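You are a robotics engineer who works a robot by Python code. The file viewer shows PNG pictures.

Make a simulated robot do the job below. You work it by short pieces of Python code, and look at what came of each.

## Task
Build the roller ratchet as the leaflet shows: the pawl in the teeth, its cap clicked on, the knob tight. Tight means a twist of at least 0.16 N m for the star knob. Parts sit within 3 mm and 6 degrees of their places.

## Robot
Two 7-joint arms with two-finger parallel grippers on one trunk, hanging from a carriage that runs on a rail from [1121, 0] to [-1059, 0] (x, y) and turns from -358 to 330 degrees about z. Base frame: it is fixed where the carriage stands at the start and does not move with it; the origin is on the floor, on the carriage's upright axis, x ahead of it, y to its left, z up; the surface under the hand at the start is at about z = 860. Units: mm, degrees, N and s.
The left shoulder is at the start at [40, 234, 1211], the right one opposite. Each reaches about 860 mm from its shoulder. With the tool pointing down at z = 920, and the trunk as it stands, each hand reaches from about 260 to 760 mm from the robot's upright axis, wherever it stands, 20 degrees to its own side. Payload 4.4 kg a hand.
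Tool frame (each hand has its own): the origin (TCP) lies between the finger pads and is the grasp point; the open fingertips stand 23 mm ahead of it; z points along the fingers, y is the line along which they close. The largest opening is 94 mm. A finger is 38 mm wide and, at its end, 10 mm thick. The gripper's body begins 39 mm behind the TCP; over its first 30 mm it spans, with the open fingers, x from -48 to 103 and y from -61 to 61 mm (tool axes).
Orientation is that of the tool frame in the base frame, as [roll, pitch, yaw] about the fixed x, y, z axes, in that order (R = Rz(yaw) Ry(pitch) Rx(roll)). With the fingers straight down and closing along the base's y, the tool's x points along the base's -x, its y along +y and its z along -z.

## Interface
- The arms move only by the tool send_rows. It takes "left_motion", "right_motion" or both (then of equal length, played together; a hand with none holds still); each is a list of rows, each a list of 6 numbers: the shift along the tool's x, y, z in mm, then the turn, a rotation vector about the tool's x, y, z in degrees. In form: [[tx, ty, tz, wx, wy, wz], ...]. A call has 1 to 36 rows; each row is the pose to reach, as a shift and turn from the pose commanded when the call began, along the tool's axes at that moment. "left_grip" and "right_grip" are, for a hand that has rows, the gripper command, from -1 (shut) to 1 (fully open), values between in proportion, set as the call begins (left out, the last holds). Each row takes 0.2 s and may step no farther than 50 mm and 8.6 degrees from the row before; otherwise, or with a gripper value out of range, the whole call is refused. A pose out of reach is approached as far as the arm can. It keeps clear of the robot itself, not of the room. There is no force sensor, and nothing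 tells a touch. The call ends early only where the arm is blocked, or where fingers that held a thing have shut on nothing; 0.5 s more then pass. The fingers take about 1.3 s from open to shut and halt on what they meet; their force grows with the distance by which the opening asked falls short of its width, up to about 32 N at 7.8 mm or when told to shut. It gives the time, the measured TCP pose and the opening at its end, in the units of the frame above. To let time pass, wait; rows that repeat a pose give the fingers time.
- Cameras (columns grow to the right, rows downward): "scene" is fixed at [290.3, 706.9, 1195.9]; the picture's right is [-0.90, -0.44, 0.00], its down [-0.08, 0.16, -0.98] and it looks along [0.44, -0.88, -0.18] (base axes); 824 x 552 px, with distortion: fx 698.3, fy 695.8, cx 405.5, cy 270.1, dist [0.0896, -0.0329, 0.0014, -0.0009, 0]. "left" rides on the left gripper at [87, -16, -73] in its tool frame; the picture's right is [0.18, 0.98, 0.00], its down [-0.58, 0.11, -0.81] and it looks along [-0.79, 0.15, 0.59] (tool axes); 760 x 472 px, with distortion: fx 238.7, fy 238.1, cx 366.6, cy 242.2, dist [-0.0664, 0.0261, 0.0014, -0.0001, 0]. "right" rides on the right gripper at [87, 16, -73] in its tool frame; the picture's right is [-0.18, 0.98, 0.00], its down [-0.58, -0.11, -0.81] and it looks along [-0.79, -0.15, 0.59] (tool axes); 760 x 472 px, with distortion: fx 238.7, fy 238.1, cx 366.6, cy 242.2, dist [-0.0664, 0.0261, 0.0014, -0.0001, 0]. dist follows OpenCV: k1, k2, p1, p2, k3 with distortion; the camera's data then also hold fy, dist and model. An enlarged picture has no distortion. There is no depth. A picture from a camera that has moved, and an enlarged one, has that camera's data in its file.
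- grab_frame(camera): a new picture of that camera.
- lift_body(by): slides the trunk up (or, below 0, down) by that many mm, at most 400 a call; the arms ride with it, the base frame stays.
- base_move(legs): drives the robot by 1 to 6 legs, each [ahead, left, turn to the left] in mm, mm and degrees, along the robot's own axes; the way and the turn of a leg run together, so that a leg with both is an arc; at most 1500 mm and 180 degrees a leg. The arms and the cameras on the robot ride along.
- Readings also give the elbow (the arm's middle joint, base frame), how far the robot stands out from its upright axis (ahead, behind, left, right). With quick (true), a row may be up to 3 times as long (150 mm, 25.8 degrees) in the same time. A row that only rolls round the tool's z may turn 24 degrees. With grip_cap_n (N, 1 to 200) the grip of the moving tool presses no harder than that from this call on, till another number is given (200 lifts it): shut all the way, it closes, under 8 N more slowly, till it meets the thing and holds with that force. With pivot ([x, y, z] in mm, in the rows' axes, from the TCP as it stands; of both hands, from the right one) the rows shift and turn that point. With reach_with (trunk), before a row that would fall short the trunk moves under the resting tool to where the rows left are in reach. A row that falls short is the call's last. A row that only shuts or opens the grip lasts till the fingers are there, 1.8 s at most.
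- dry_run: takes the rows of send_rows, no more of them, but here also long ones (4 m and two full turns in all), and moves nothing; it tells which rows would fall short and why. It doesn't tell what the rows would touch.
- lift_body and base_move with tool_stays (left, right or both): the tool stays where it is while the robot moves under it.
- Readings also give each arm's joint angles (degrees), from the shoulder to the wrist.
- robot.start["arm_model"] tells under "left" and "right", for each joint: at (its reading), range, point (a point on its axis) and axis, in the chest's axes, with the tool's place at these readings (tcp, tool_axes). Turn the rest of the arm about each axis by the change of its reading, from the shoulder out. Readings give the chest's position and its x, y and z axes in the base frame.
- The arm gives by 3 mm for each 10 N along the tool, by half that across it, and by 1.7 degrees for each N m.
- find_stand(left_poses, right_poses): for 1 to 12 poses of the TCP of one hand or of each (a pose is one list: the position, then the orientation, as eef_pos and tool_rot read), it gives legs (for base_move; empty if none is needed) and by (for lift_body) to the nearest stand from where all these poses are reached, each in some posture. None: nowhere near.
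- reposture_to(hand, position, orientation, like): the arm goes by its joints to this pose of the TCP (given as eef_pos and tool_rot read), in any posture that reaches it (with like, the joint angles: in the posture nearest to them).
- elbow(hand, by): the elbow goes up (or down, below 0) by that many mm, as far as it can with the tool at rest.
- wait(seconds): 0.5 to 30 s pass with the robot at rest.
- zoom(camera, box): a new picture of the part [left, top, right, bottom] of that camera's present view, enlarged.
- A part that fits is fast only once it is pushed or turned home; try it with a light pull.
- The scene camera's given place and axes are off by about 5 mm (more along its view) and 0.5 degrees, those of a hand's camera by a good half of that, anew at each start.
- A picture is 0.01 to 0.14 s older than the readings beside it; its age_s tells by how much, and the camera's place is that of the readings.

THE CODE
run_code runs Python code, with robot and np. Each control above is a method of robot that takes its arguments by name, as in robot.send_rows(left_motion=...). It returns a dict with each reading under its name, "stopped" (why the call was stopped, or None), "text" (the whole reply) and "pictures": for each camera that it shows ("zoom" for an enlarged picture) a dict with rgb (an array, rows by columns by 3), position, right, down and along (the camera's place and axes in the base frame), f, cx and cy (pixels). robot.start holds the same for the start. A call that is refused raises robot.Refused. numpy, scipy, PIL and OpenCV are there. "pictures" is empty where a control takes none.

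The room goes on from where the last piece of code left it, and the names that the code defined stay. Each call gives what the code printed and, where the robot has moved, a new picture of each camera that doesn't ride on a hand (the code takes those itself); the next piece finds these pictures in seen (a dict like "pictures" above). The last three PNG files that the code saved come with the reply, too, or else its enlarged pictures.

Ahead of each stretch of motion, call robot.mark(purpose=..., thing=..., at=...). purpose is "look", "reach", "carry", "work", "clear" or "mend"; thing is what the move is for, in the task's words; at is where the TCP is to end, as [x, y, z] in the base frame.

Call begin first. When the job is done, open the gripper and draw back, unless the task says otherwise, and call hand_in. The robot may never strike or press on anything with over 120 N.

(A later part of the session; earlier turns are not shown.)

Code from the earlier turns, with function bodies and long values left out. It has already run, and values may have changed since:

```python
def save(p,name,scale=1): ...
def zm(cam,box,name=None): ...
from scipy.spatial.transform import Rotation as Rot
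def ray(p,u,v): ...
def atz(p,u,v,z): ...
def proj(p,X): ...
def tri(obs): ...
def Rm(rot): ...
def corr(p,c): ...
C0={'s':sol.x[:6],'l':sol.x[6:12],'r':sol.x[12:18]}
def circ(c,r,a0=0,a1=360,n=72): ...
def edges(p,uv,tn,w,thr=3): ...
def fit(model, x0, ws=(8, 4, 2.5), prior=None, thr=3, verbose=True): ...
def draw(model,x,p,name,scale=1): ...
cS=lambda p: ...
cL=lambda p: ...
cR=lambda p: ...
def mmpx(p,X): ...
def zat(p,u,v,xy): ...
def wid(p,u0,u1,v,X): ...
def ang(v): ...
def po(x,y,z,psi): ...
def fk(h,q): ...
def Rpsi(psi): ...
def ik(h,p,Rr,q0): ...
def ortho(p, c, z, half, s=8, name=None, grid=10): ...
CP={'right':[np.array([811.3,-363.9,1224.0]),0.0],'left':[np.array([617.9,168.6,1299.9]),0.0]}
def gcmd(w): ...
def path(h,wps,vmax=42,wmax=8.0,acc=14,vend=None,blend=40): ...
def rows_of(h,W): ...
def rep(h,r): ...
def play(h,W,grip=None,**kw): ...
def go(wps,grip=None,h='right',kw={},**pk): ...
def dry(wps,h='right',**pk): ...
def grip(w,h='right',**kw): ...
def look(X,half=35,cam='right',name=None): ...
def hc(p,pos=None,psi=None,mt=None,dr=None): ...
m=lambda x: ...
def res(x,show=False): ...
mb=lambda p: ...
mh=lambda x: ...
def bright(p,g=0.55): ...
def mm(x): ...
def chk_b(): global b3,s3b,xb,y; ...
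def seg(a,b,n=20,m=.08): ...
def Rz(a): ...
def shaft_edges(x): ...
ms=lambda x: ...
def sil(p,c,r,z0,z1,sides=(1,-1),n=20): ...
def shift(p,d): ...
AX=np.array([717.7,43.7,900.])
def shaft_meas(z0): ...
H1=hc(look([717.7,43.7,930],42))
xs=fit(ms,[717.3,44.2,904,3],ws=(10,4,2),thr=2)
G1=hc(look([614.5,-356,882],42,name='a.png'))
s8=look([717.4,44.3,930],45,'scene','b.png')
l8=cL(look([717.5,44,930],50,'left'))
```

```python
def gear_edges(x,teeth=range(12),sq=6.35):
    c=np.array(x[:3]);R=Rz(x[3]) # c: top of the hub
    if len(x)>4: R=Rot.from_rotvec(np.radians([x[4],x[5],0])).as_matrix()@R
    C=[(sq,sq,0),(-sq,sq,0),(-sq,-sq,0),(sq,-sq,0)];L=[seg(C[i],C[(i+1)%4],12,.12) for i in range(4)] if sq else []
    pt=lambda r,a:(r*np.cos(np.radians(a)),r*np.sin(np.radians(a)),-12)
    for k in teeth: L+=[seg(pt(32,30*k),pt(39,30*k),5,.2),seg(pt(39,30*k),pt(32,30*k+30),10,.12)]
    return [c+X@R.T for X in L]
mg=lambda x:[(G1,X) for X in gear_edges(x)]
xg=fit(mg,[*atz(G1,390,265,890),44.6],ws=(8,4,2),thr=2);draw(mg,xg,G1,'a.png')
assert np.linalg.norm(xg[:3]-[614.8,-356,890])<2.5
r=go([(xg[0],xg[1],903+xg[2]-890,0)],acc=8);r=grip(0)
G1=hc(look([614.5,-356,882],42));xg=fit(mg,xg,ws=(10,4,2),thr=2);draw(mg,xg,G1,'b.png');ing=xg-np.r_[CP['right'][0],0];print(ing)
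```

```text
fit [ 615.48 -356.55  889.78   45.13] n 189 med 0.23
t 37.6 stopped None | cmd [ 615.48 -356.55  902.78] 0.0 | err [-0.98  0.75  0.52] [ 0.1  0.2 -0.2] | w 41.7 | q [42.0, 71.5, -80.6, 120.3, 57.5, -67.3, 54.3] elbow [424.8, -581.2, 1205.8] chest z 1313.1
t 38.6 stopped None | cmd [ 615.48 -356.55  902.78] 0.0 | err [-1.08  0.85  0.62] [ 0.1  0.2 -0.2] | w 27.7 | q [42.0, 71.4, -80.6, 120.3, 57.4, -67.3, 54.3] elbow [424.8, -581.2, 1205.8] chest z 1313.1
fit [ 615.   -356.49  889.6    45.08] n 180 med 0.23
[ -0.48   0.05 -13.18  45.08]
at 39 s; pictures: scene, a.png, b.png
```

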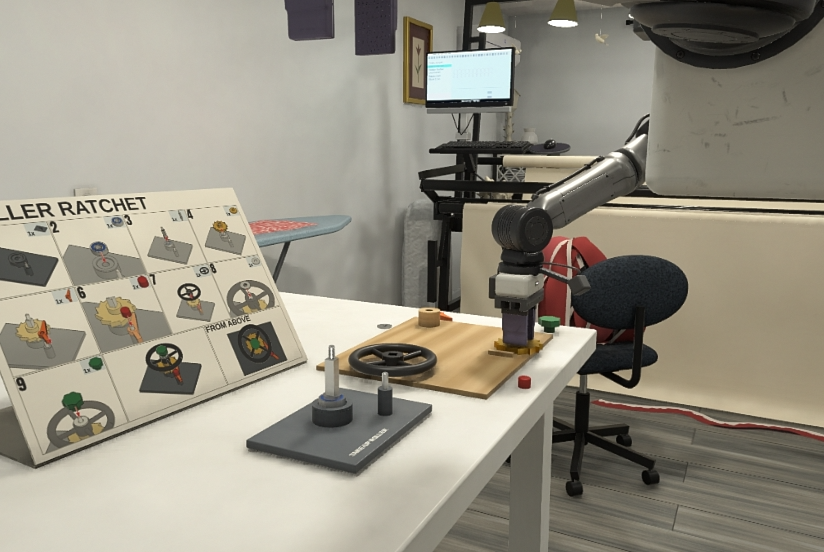

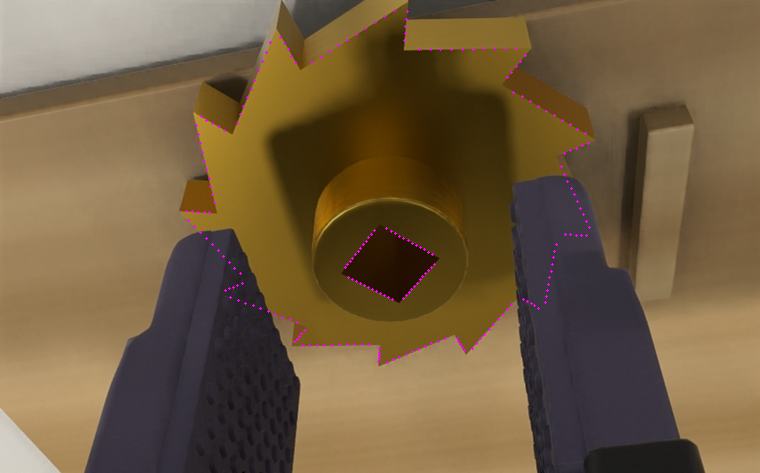

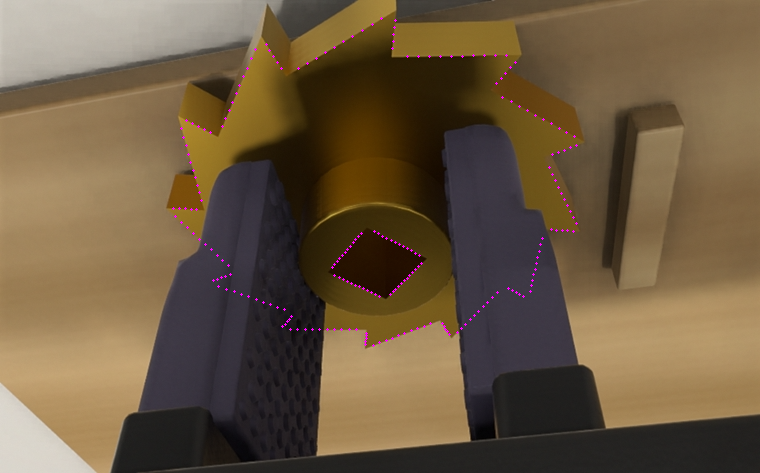

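```python
DS=np.array([717.7-718.05,43.7-43.07,0]);C0['s'][:3]+=DS;s8=shift(s8,DS)
xl=fit(lambda x:[(l8,circ([x[0],x[1],900],13.42,20,280))],AX[:2],ws=(5,3,2));DL=np.r_[AX[:2]-xl,0];l8=shift(l8,DL);C0['l'][:3]+=DL
def m2(x):
    c=np.r_[x[:2],904];R=Rot.from_rotvec(np.radians([x[3],x[4],0])).as_matrix()@Rz(x[2]);T=lambda X:c+X@R.T
    return [(p,T(seg((a,b,3),(a,b,42)))) for p in (s8,l8) for a,b in ((6,6),(-6,6),(-6,-6))]+[(p,T(circ([0,0,0],11,40,230))) for p in (s8,l8)]+[(p,T(seg(a,b))) for p in (s8,l8) for a,b in (((6,6,43),(-6,6,43)),((-6,6,43),(-6,-6,43)))]
xsh=fit(m2,[717.7,43.7,3,0,0],ws=(5,3,2),thr=2);draw(m2,xsh,l8,'c.png')
robot.mark(purpose='carry',thing='ratchet wheel',at=[717.5,44,939])
r=go([(615.5,-356.5,975,0),(717.5,44,1035,-42.1),(717.5,44,1003,-42.1)],blend=[50,28],vend=8)
G1=hc(look([717.7,43.7,950],60,name='a.png'));s9=look([717.4,44.3,965],40,'scene','b.png')
```

```text
fit [717.6   44.34] n 72 med 0.01
fit [717.57  43.89   2.59  -0.16  -0.31] n 344 med 0.28
t 42.1 stopped None | cmd [ 717.5   44.  1003. ] -42.1 | err [1.3 0.3 0.5] [-0.01  0.14  0.3 ] | w 27.6 | q [60.6, 10.6, -79.1, 98.0, 62.0, -98.2, 124.3] elbow [647.8, -274.9, 1133.2] chest z 1311.9
at 42 s; pictures: scene, c.png, a.png, b.png
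```

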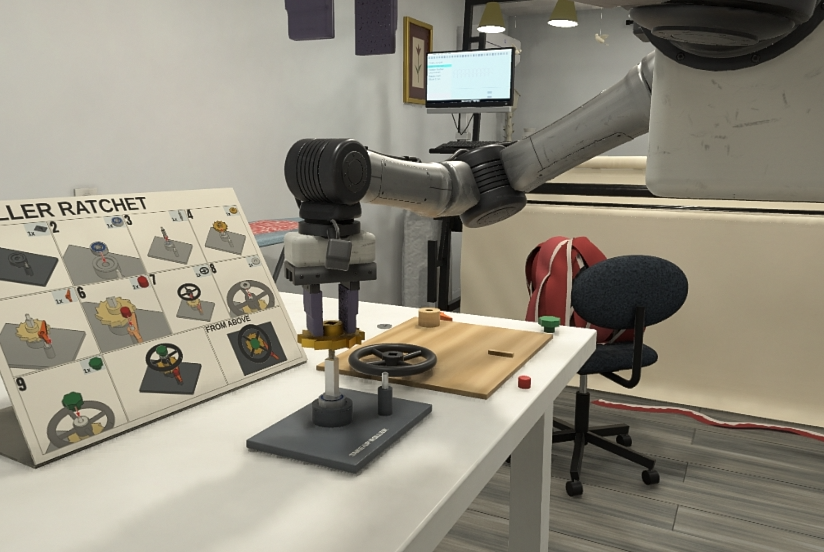

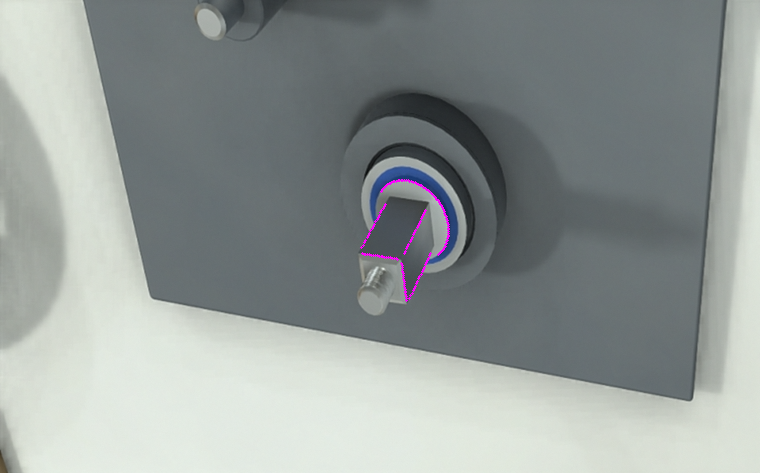

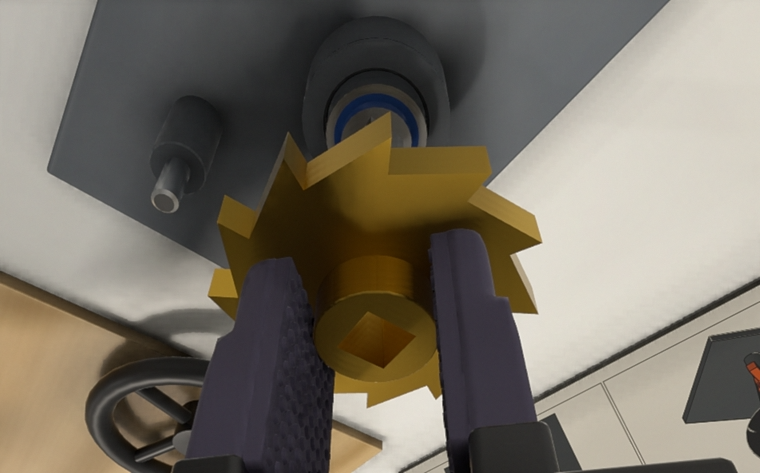

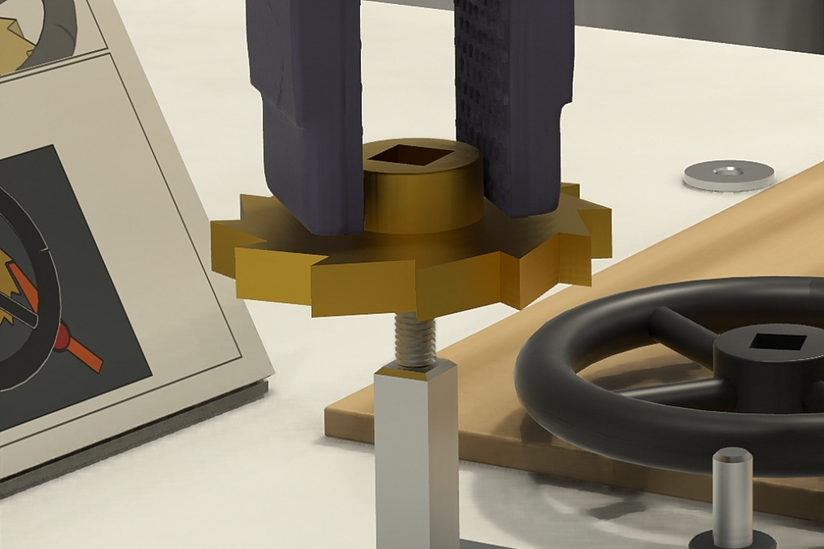

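```python
PIN=np.array([671.6,-2.2,923.3])
def moved(X,d,tcp): return (np.asarray(X)-tcp)@Rot.from_rotvec(np.radians(d[3:6])).as_matrix().T+tcp+d[:3]
def unmoved(X,d,tcp): return (np.asarray(X)-tcp-d[:3])@Rot.from_rotvec(np.radians(d[3:6])).as_matrix()+tcp
def gear_meas():
    global G1
    tcp,psi=CP['right'];c=tcp+Rz(psi)@ing[:3]
    G1=hc(look(c,42));Hh=hc(look([700,30,905],45));s=look(c-[0,0,20],40,'scene')
    x=fit(mg,[*c,ing[3]+psi,0,0],ws=(8,4,2),thr=2);print('in hand',Rz(-psi)@(x[:3]-tcp),x[3]-psi)
    E=gear_edges(x,teeth=range(1,7));R=Rz(x[3])
    V=[x[:3]+seg((39*np.cos(a),39*np.sin(a),-12),(39*np.cos(a),39*np.sin(a),-22),8,.15)@R.T for a in np.radians(30*np.arange(1,8))]
    m=lambda d:[(s,moved(X,d,tcp)) for X in E+V]+[(Hh,unmoved(circ(AX,13.42,psi+100,psi+260),d,tcp)),(Hh,unmoved(circ(PIN,3,n=30),d,tcp))]
    d=fit(m,np.zeros(6),ws=(10,5,3,2),thr=2,prior=lambda d:np.repeat(d[3:6]/.3,6))
    draw(m,d,Hh,'a.png');draw(m,d,s,'b.png')
    b=moved(x[:3]+Rot.from_rotvec(np.radians([x[4],x[5],0])).apply([0,0,-22]),d,tcp);print('bottom centre',b,'off',b[:2]-[717.4,43.95],'yaw',x[3]+d[5]);return b
b=gear_meas()
```

```text
fit [717.28  44.29 989.66   2.93  -0.33   0.01] n 178 med 0.03
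in hand [ -0.36   0.06 -13.34] 45.02850319622143
fit [ 0.85 -0.72  0.38  0.07  0.13  0.28] n 314 med 0.24
bottom centre [718.05  43.48 968.04] off [ 0.65 -0.47] yaw 3.2120788844258295
at 42 s; pictures: a.png, b.png
```

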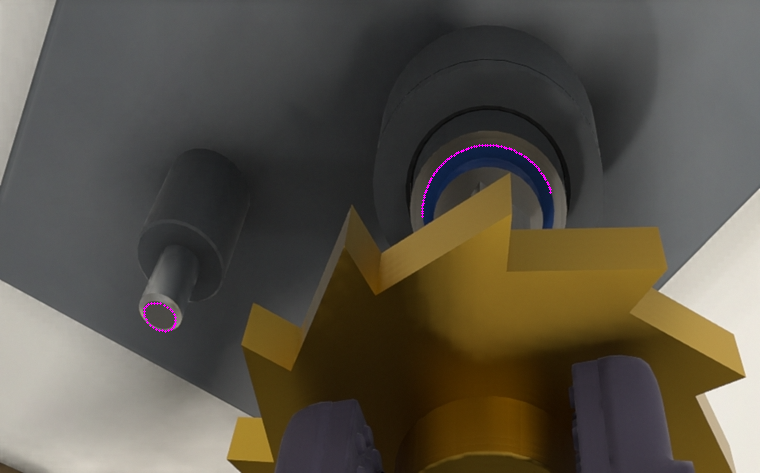

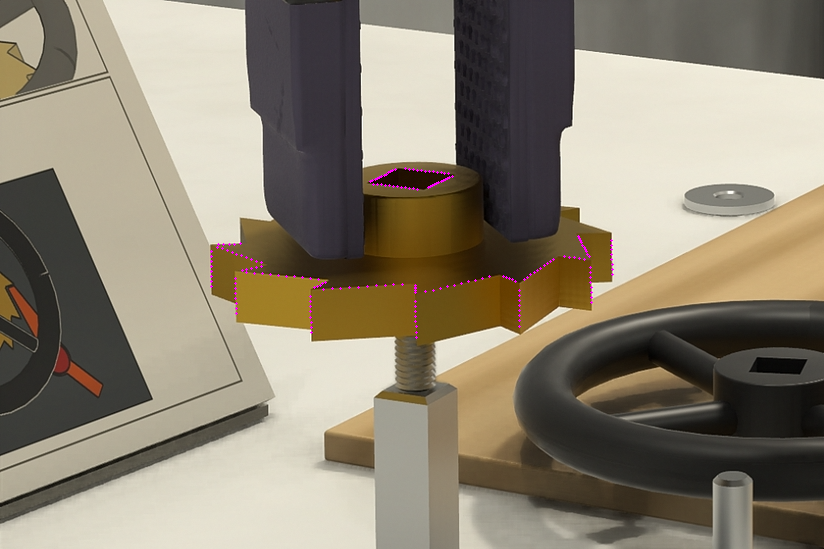

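```python
r=go([(717.05,44.35,984.5,-42.4)],acc=6)
b=gear_meas()
```

```text
t 43.3 stopped None | cmd [717.05  44.35 984.5 ] -42.4 | err [-1.35  1.55  0.  ] [0.06 0.22 0.2 ] | w 27.6 | q [59.0, 10.7, -80.0, 96.8, 60.2, -96.6, 123.9] elbow [644.9, -273.3, 1126.0] chest z 1311.9
fit [716.83  44.64 971.13   2.64  -0.28   0.04] n 180 med 0.04
in hand [ -0.36   0.06 -13.37] 45.03680682399336
fit [ 0.45 -1.42 -0.23  0.09  0.05  0.18] n 283 med 0.25
bottom centre [717.23  43.16 948.9 ] off [-0.17 -0.79] yaw 2.8137977325094634
at 43 s; pictures: scene, a.png, b.png
```

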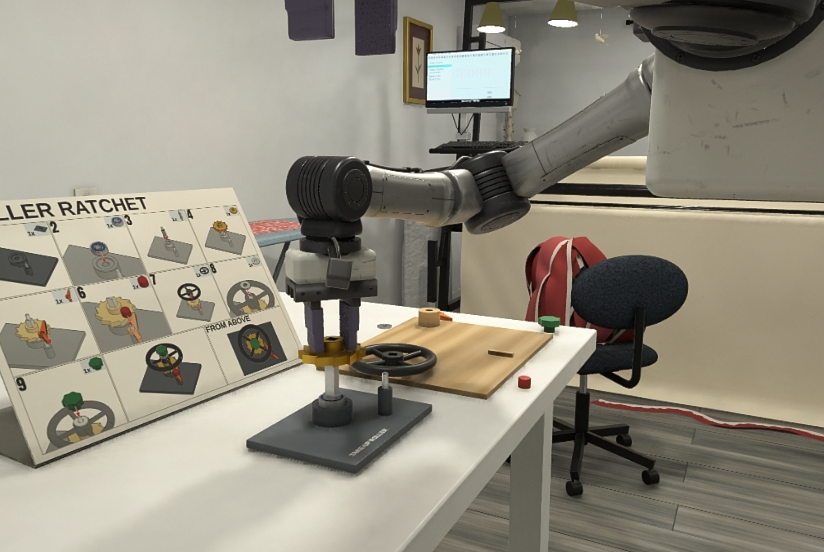

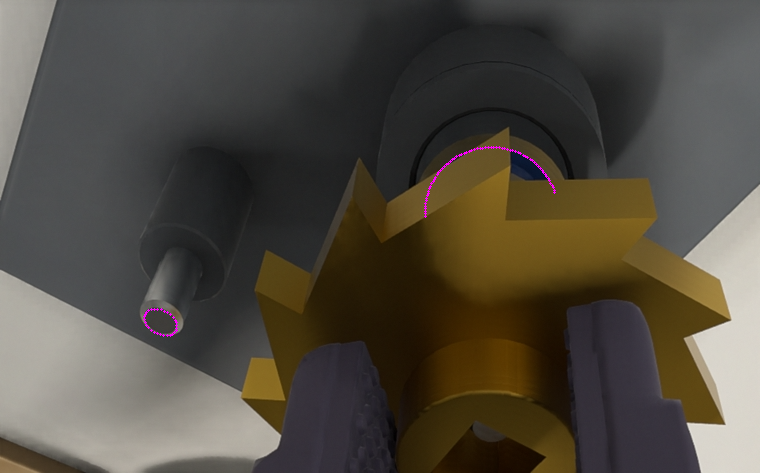

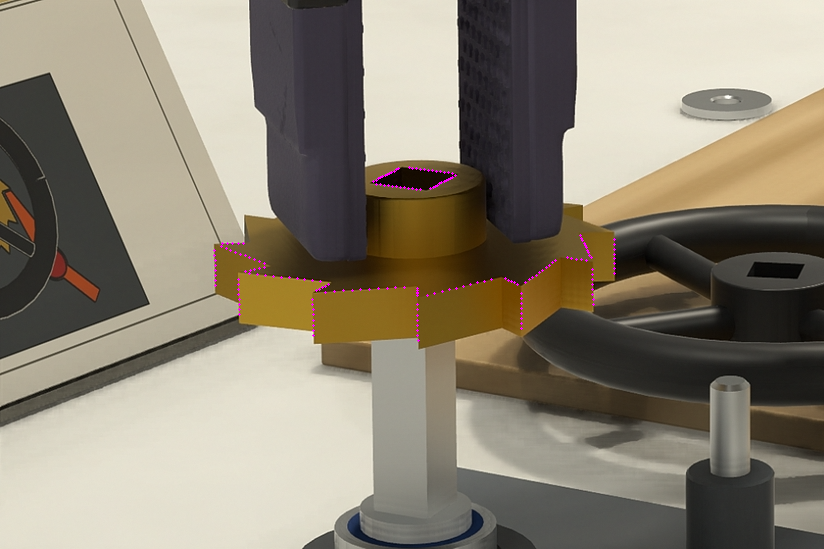

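```python
robot.mark(purpose='work',thing='ratchet wheel',at=[717.5,44.5,938])
r=play('right',[(717.45,44.65,z,-42.4) for z in (983.5,981.5,979,976)])
if r['right_eef_pos'][2]-976<1.8:
    r=go([(717.5,44.3,937.8,-42.2)],acc=4,vmax=8)
G1=hc(look([717.7,43.7,920],50,name='a.png'));s9=look([717.4,44.3,925],40,'scene','b.png')
```

```text
t 44.4 stopped None | cmd [717.45  44.65 976.  ] -42.4 | err [-0.25  1.05  0.2 ] [-0.01  0.14  0.1 ] | w 27.6 | q [58.5, 10.5, -80.4, 95.9, 59.6, -95.9, 123.5] elbow [641.3, -271.4, 1121.1] chest z 1311.9
t 46.1 stopped None | cmd [717.5  44.3 937.8] -42.2 | err [0.5 0.  1.1] [-0.01  0.14 -0.1 ] | w 27.6 | q [55.7, 10.2, -82.0, 92.6, 56.6, -92.3, 121.5] elbow [632.6, -271.6, 1105.7] chest z 1312.0
at 46 s; pictures: scene, a.png, b.png
```

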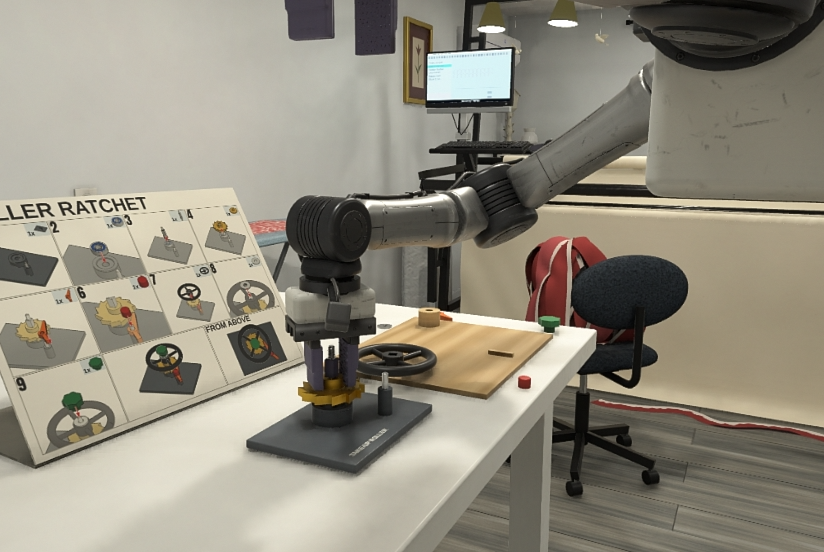

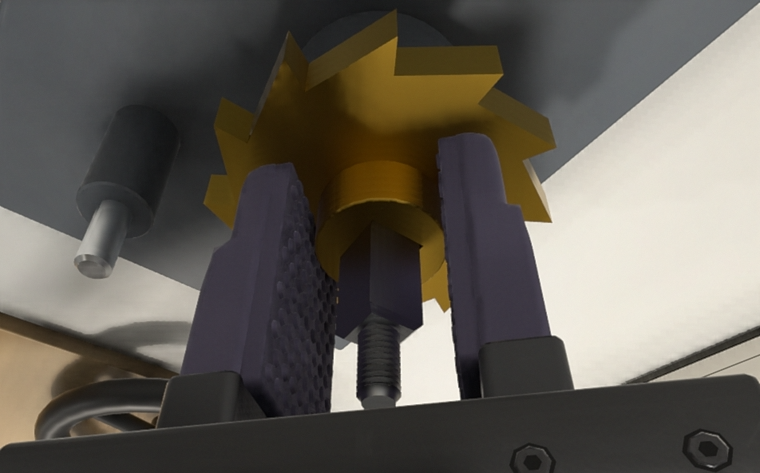

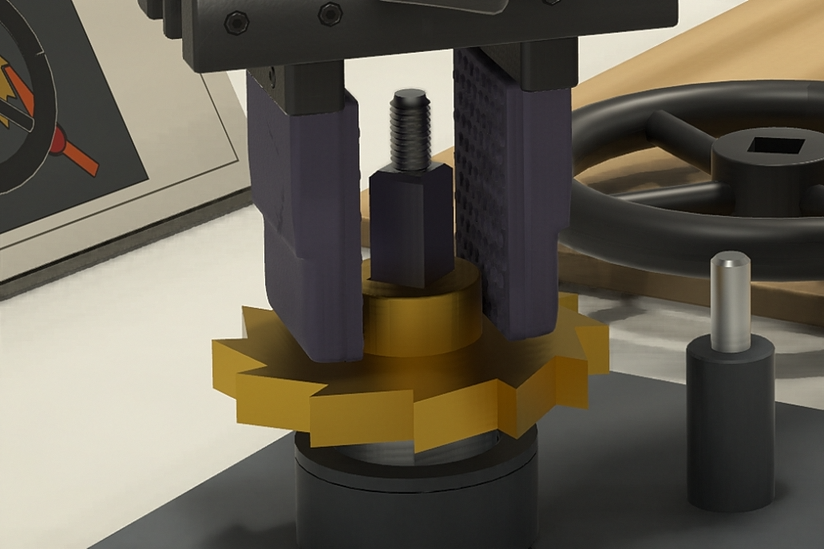

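```python
robot.mark(purpose='clear',thing='ratchet wheel',at=[717.5,44.3,938])
r=grip(38)
pw=np.array([824.4,-512.5])+2*np.array([np.cos(np.radians(-22)),np.sin(np.radians(-22))])
wp=[(717.5,44.3,1030,-42.2),(*pw,975,158),(*pw,908,158)]
t=dry(wp,blend=[38,45],vend=10,wmax=8.4)
if 'every row' in t:
    robot.mark(purpose='reach',thing='pawl',at=[*pw,886])
    r=go(wp,blend=[38,45],vend=10,wmax=8.4)
    W1=hc(look([824,-512.4,870],42,name='a.png'));s8=look([700,30,925],45,'scene','b.png');l8=cL(look([710,35,915],50,'left','c.png'))
```

```text
t 46.9 stopped None | cmd [717.5  44.3 937.8] -42.2 | err [-0.4  1.  -0.1] [ 0.13  0.15 -0.1 ] | w 37.7 | q [55.6, 10.3, -82.0, 92.5, 56.5, -92.2, 121.4] elbow [629.0, -271.8, 1104.7] chest z 1311.9
30 rows: every row is in reach
t 53.4 stopped None | cmd [ 826.25 -513.25  908.  ] 158.0 | err [-1.15  1.65  1.  ] [-0.09  0.04  0.1 ] | w 37.7 | q [63.8, 56.2, -88.8, 64.5, 85.3, -65.3, -148.9] elbow [530.6, -527.9, 1211.7] chest z 1312.1
at 53 s; pictures: scene, a.png, b.png, c.png
```

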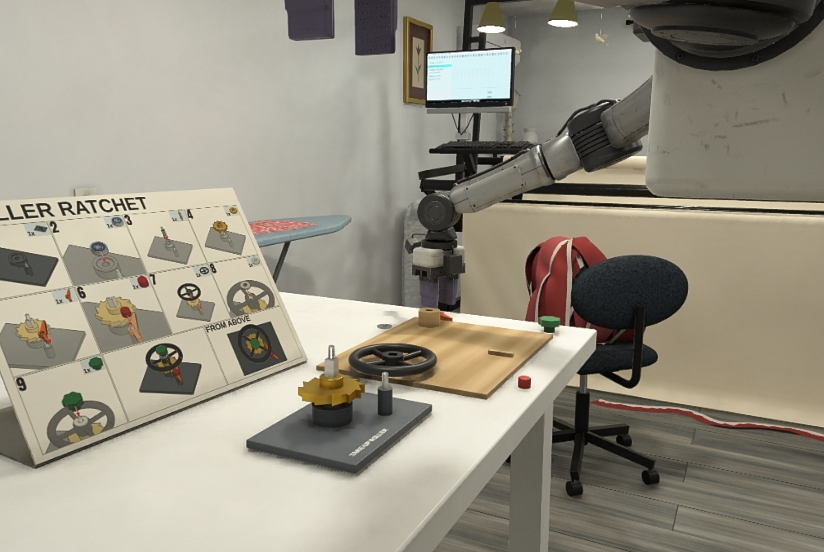

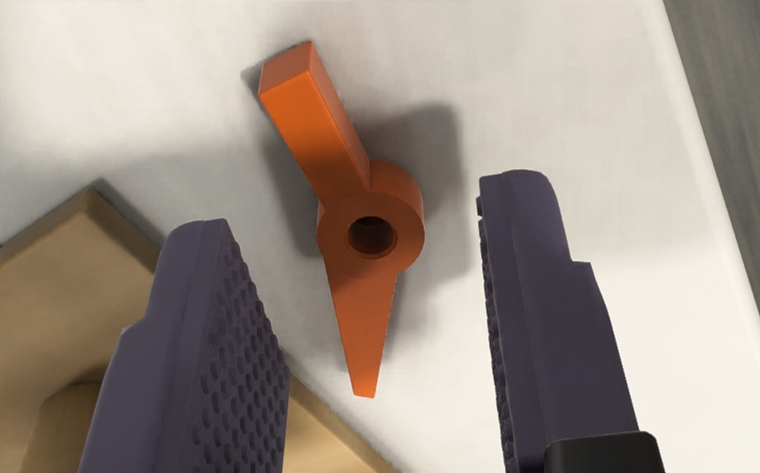

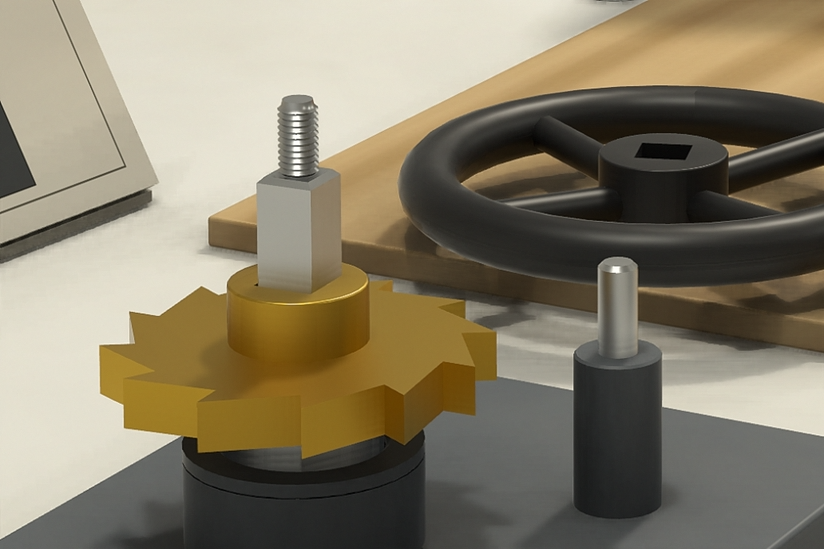

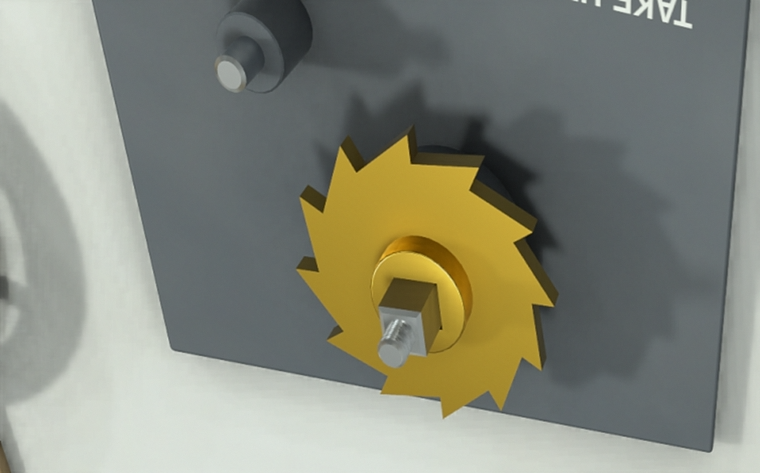

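```python
m3=lambda x:[(l8,X) for X in gear_edges(x,sq=0)]+[(s8,X) for X in gear_edges(x,teeth=range(0,9),sq=0)]
xG=fit(m3,[717.7,43.7,926,3],ws=(6,3,2));
xp=fit(lambda x:[(l8,circ(x[:3],3,n=30))]+sil(s8,x,4,908,920)+sil(s8,x,9,880,900)+[(s8,circ(x[:3],3,n=30))],PIN,ws=(5,3,2))
c=atz(W1,372,237,870);print(c)
PV=np.array([atz(W1,u,v,870)-c for u,v in [(354,395),(374,398),(397,274),(323,258),(319,199),(259,95),(309,70),(367,191)]])
print(PV[:,:2]);print('tip dir',ang(PV[0]+PV[1]),np.linalg.norm(PV[:2],axis=1))
def pawl_edges(x,V=None):
    V=PWV if V is None else V
    R=Rz(x[3])
    if len(x)>4: R=Rot.from_rotvec(np.radians([x[4],x[5],0])).as_matrix()@R
    L=[seg(V[0],V[1],5,.2),seg(V[1],V[2]),seg(V[3],V[0]),seg(V[4],V[5]),seg(V[5],V[6],8,.15),seg(V[6],V[7]),circ([0,0,0],10,50,160,24),circ([0,0,0],RH,n=36)]
    return [np.array(x[:3])+X@R.T for X in L]
a0=ang(PV[0]+PV[1]);PWV=PV@Rz(-a0).T;RH=5
xw=fit(lambda x:[(W1,circ([x[0],x[1],870],10,a0+50,a0+160,24)),(W1,circ([x[0],x[1],870],x[2]))],[*c[:2],5],ws=(4,2),thr=1.5);RH=xw[2]
PV=PV+c-np.r_[xw[:2],870];a0=ang(PV[0]+PV[1]);PWV=PV@Rz(-a0).T;print(a0,PWV[:,:2])
mw=lambda x:[(W1,X) for X in pawl_edges(x)]
xw=fit(mw,[*xw[:2],870,a0],ws=(3,2),thr=1.5);draw(mw,xw,W1,'a.png',1.5)
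```

```text
fit [718.16  43.79 925.8    2.69] n 306 med 0.27
fit [671.53  -2.07 923.12] n 139 med 0.27
[ 825.38 -512.81  870.  ]
[[-35.63  27.97]
 [-39.05  24.65]
 [-10.01   0.7 ]
 [  0.9   10.46]
 [ 11.9    3.38]
 [ 32.24   0.06]
 [ 31.2   -8.81]
 [  8.72  -4.6 ]]
tip dir 144.830479652655 [45.29 46.18]
fit [ 825.31 -512.38    4.92] n 96 med 0.3
145.23245955015892 [[ 44.91  -2.34]
 [ 45.83   2.34]
 [  8.31   5.45]
 [  4.92  -8.78]
 [ -8.16  -9.24]
 [-26.75 -18.11]
 [-30.96 -10.23]
 [-10.09  -0.88]]
fit [ 825.54 -512.43  870.22  145.2 ] n 153 med 0.24
at 53 s; pictures: a.png
```

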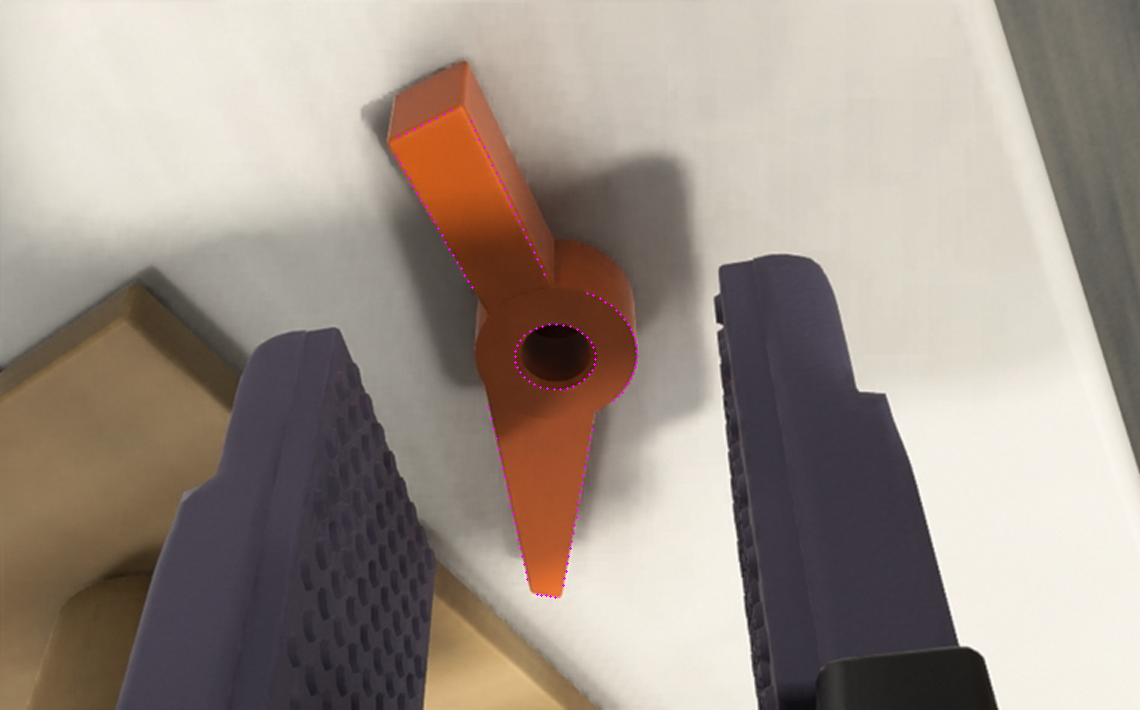

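```python
PIN=np.array([671.55,-2.1,923.1])
r=go([(827.2,-513.15,886,158)],grip=32,acc=8);r=grip(0)
W1=hc(look([824,-512.4,870],42));xw=fit(mw,xw,ws=(10,5,3,2),thr=1.5);draw(mw,xw,W1,'a.png',1.5)
inw=np.r_[Rz(-158)@(xw[:3]-CP['right'][0]),xw[3]-158];print(inw)
```

```text
t 54.4 stopped None | cmd [ 827.2  -513.15  886.  ] 158.0 | err [-0.9   0.05  0.  ] [-0.09  0.04  0.1 ] | w 31.7 | q [61.7, 54.1, -88.5, 60.9, 85.6, -63.3, -150.5] elbow [537.4, -520.9, 1197.5] chest z 1312.1
t 55.1 stopped None | cmd [ 827.2  -513.15  886.  ] 158.0 | err [-1.    0.15 -0.1 ] [-0.09  0.04  0.1 ] | w 19.3 | q [61.7, 54.1, -88.5, 60.9, 85.6, -63.3, -150.5] elbow [537.4, -520.9, 1197.5] chest z 1312.1
fit [ 825.63 -512.96  870.38  145.95] n 142 med 0.25
[  1.53   0.42 -15.62 -12.05]
at 55 s; pictures: scene, a.png
```

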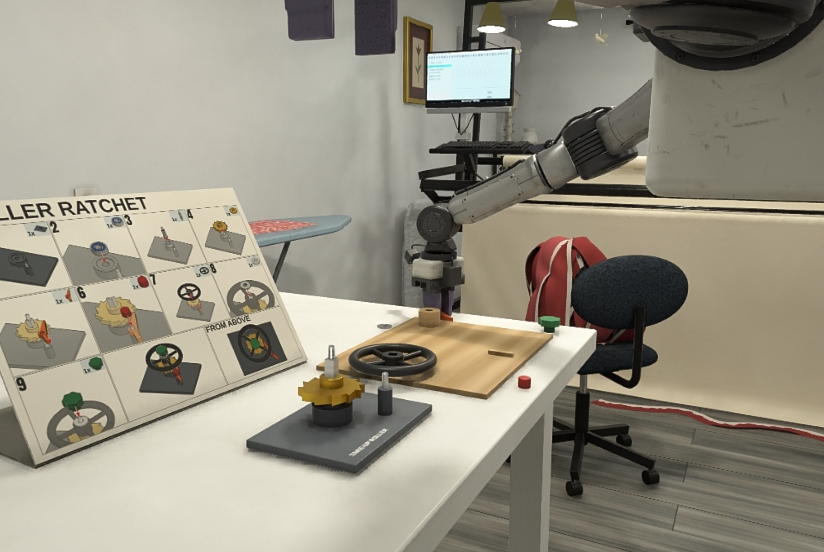

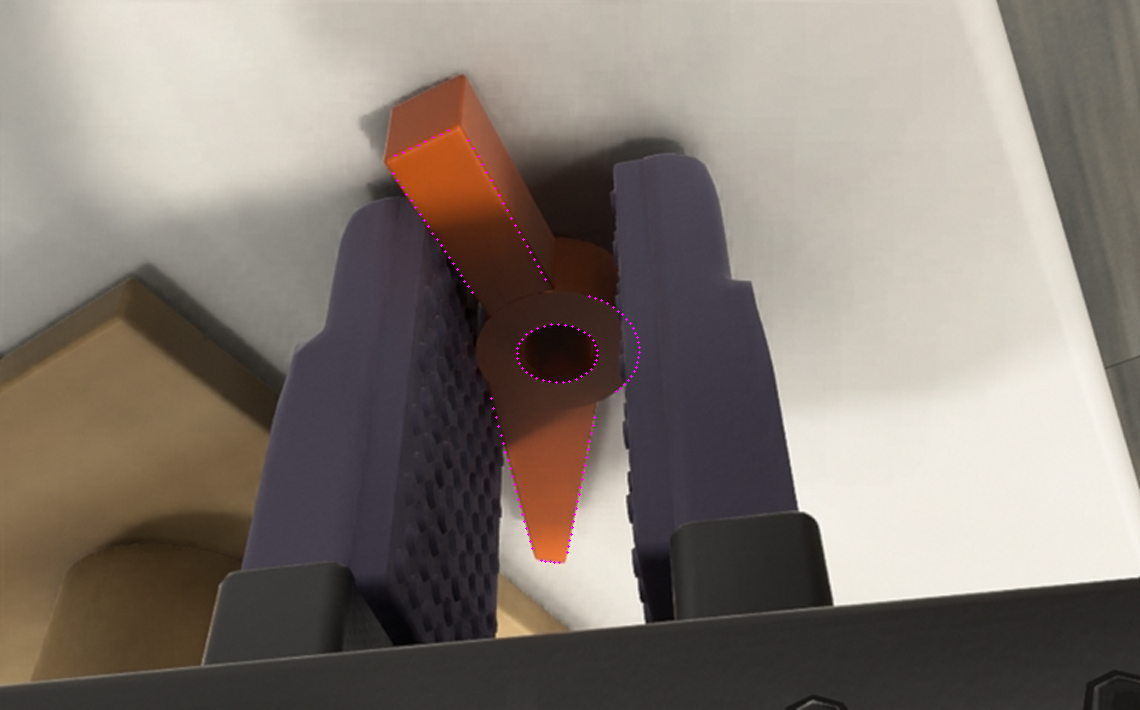

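```python
robot.mark(purpose='carry',thing='pawl',at=[669.7,-2.4,930])
r=go([(827.2,-513.15,975,158),(669.7,-2.4,995,23),(669.7,-2.4,952.5,23)],blend=[50,35],vend=8,wmax=8.4)
def pawl_meas(ws=(10,5,3,2)):
    global W1
    tcp,psi=CP['right'];c=tcp+Rz(psi)@inw[:3]
    W1=bright(hc(look(c-[0,0,8],42)));s=look(c+[10,0,-15],40,'scene')
    x=fit(mw,[*c,inw[3]+psi],ws=(6,3,2),thr=1.5);print('in hand',Rz(-psi)@(x[:3]-tcp),x[3]-psi)
    R=Rz(x[3]);V=PWV;dz=np.array([0,0,-10.]);mid=lambda a,b,t:a+(b-a)*t
    E=[seg(V[1],mid(V[1],V[2],.5)),seg(V[1]+dz,mid(V[1],V[2],.5)+dz),seg(V[1],V[1]+dz,10),seg(V[5],V[5]+dz,10),seg(V[6],V[6]+dz,10),seg(V[5],V[6],8),seg(V[6],mid(V[6],V[7],.4),10),seg(V[6]+dz,mid(V[6],V[7],.4)+dz,10)]
    E=[x[:3]+X@R.T for X in E];GE=gear_edges(xG,teeth=range(3,6),sq=0)
    m=lambda d:[(s,moved(X,d,tcp)) for X in E]+[(W1,unmoved(X,d,tcp)) for X in GE+[circ([*PIN[:2],872],9,psi+100,psi+250,30)]+[q[1] for q in sil(W1,PIN,9,874,895)]]
    d=fit(m,np.zeros(6),ws=ws,thr=1.5,prior=lambda d:np.repeat(d[3:6]/.3,6))
    draw(m,d,W1,'a.png',1.4);draw(m,d,s,'b.png')
    b=moved(x[:3]+dz,d,tcp);print('bottom centre',b,'off',b[:2]-PIN[:2],'yaw',x[3]+d[5]);return b
b=pawl_meas()
```

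```text
t 60.0 stopped None | cmd [669.7  -2.4 952.5] 23.0 | err [-0.6  1.   1.3] [-0.13  0.05  0.4 ] | w 19.3 | q [56.7, 18.7, -85.7, 107.9, 58.1, -93.1, 63.8] elbow [626.5, -321.7, 1116.4] chest z 1312.2
fit [671.55  -1.2  936.35  10.75] n 141 med 0.47
in hand [  2.17   0.38 -16.15] -12.246958588034424
fit [ 0.64 -0.29  0.45 -0.03 -0.05  0.5 ] n 216 med 0.27
bottom centre [672.2   -1.48 926.81] off [0.65 0.62] yaw 11.251037378076067
at 60 s; pictures: scene, a.png, b.png
```

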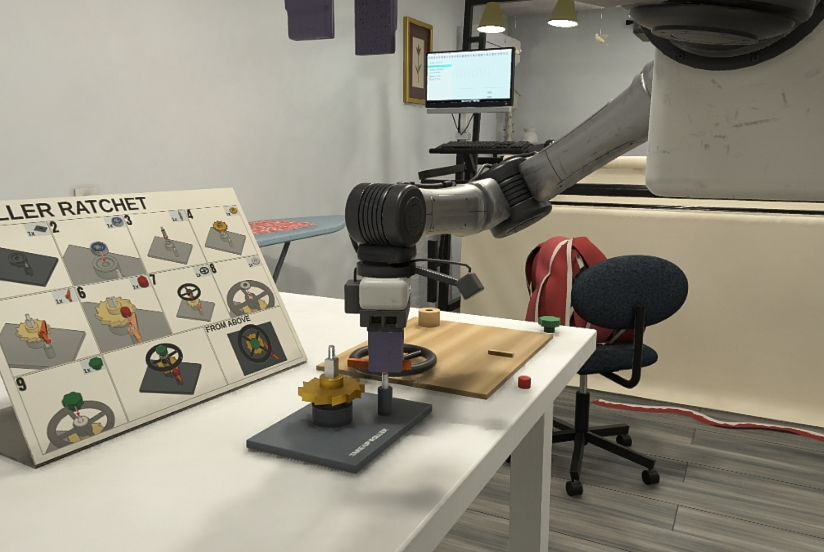

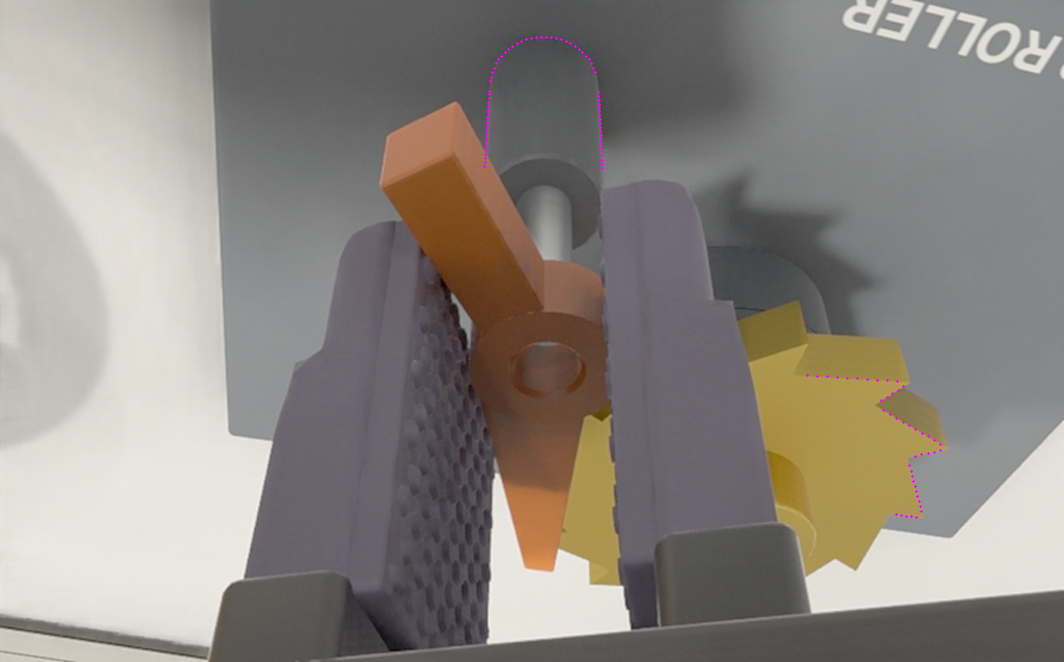

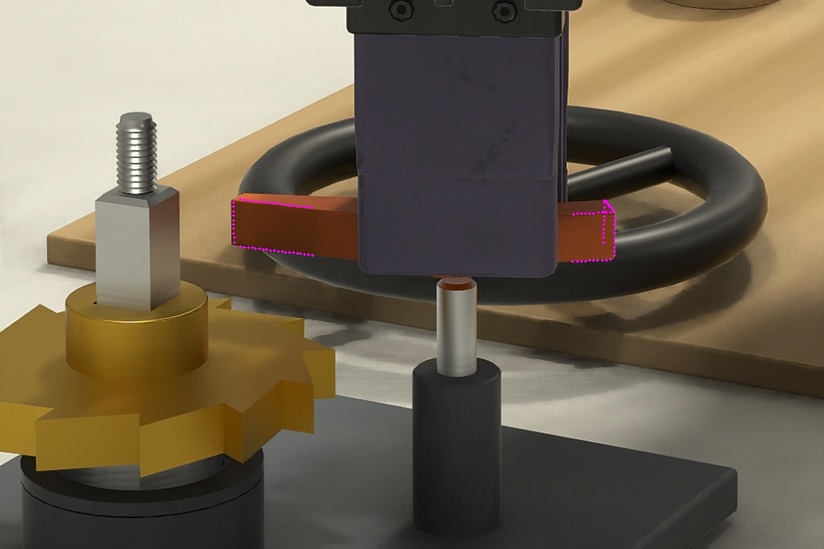

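```python
robot.mark(purpose='work',thing='pawl',at=[669.1,-2.8,929])
r=play('right',[(669.15,-2.8,z,23) for z in (951.3,949.5,947.3,944.7,942)])
b=pawl_meas()
```

```text
t 61.3 stopped None | cmd [669.15  -2.8  942.  ] 23.0 | err [-0.75  1.5  -0.8 ] [-0.  -0.  -0.2] | w 19.3 | q [56.5, 18.8, -87.0, 107.0, 57.4, -91.6, 64.1] elbow [623.3, -324.1, 1113.2] chest z 1312.0
fit [670.88  -1.61 925.98  10.79] n 139 med 0.5
in hand [  2.06   0.42 -16.02] -12.209015119534852
fit [ 0.5  -0.29 -0.22  0.01  0.03  0.07] n 205 med 0.4
bottom centre [671.37  -1.89 915.75] off [-0.18  0.21] yaw 10.865395256761875
at 61 s; pictures: scene, a.png, b.png
```

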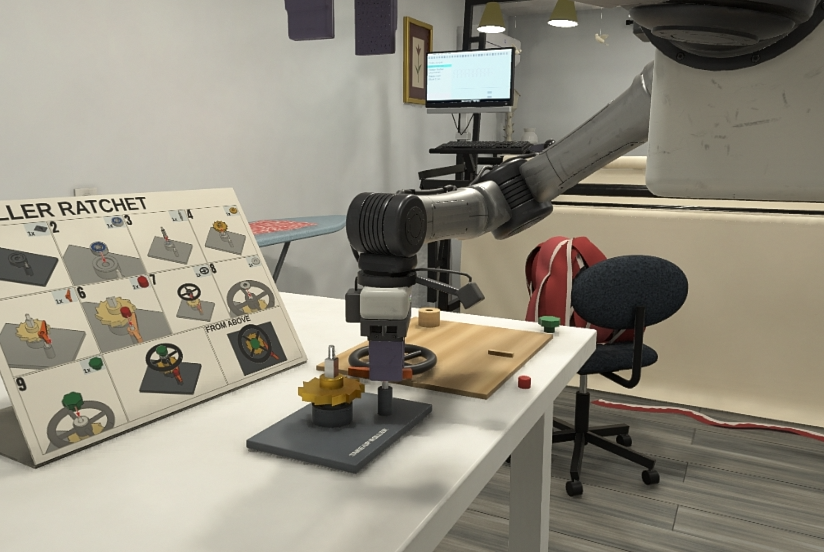

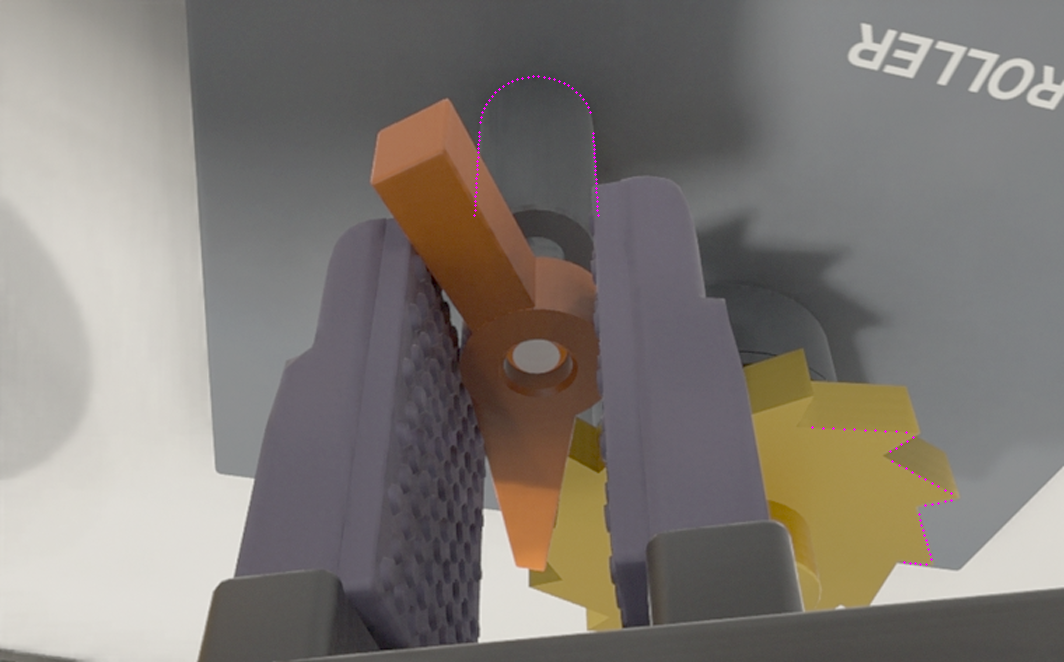

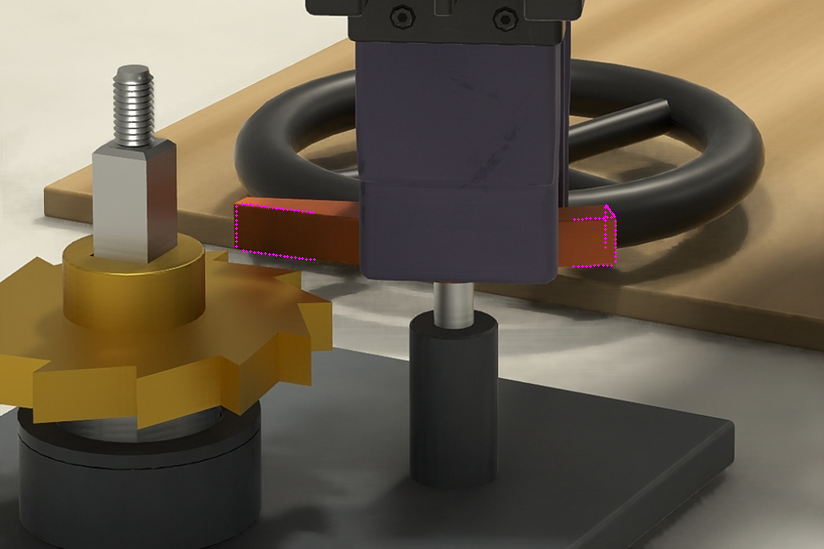

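```python
r=play('right',[(669.25,-2.95,z,a) for z,a in ((939.5,23),(936,23.3),(932.5,24),(930.3,24.8),(929.4,25.3))])
b=pawl_meas()
```

```text
t 62.6 stopped None | cmd [669.25  -2.95 929.4 ] 25.3 | err [-1.35  0.25  1.5 ] [-0.13  0.05 -0.2 ] | w 19.3 | q [56.0, 18.8, -87.9, 105.8, 56.7, -90.2, 61.3] elbow [624.7, -324.5, 1109.9] chest z 1312.1
fit [671.34  -1.67 912.79  13.21] n 139 med 0.66
in hand [  2.43   0.27 -16.61] -12.085881884307971
fit [-0.48  0.98  1.52 -0.89  0.01 -1.46] n 145 med 0.32
bottom centre [670.88  -1.16 904.29] off [-0.67  0.94] yaw 11.752042046764075
at 63 s; pictures: scene, a.png, b.png
```

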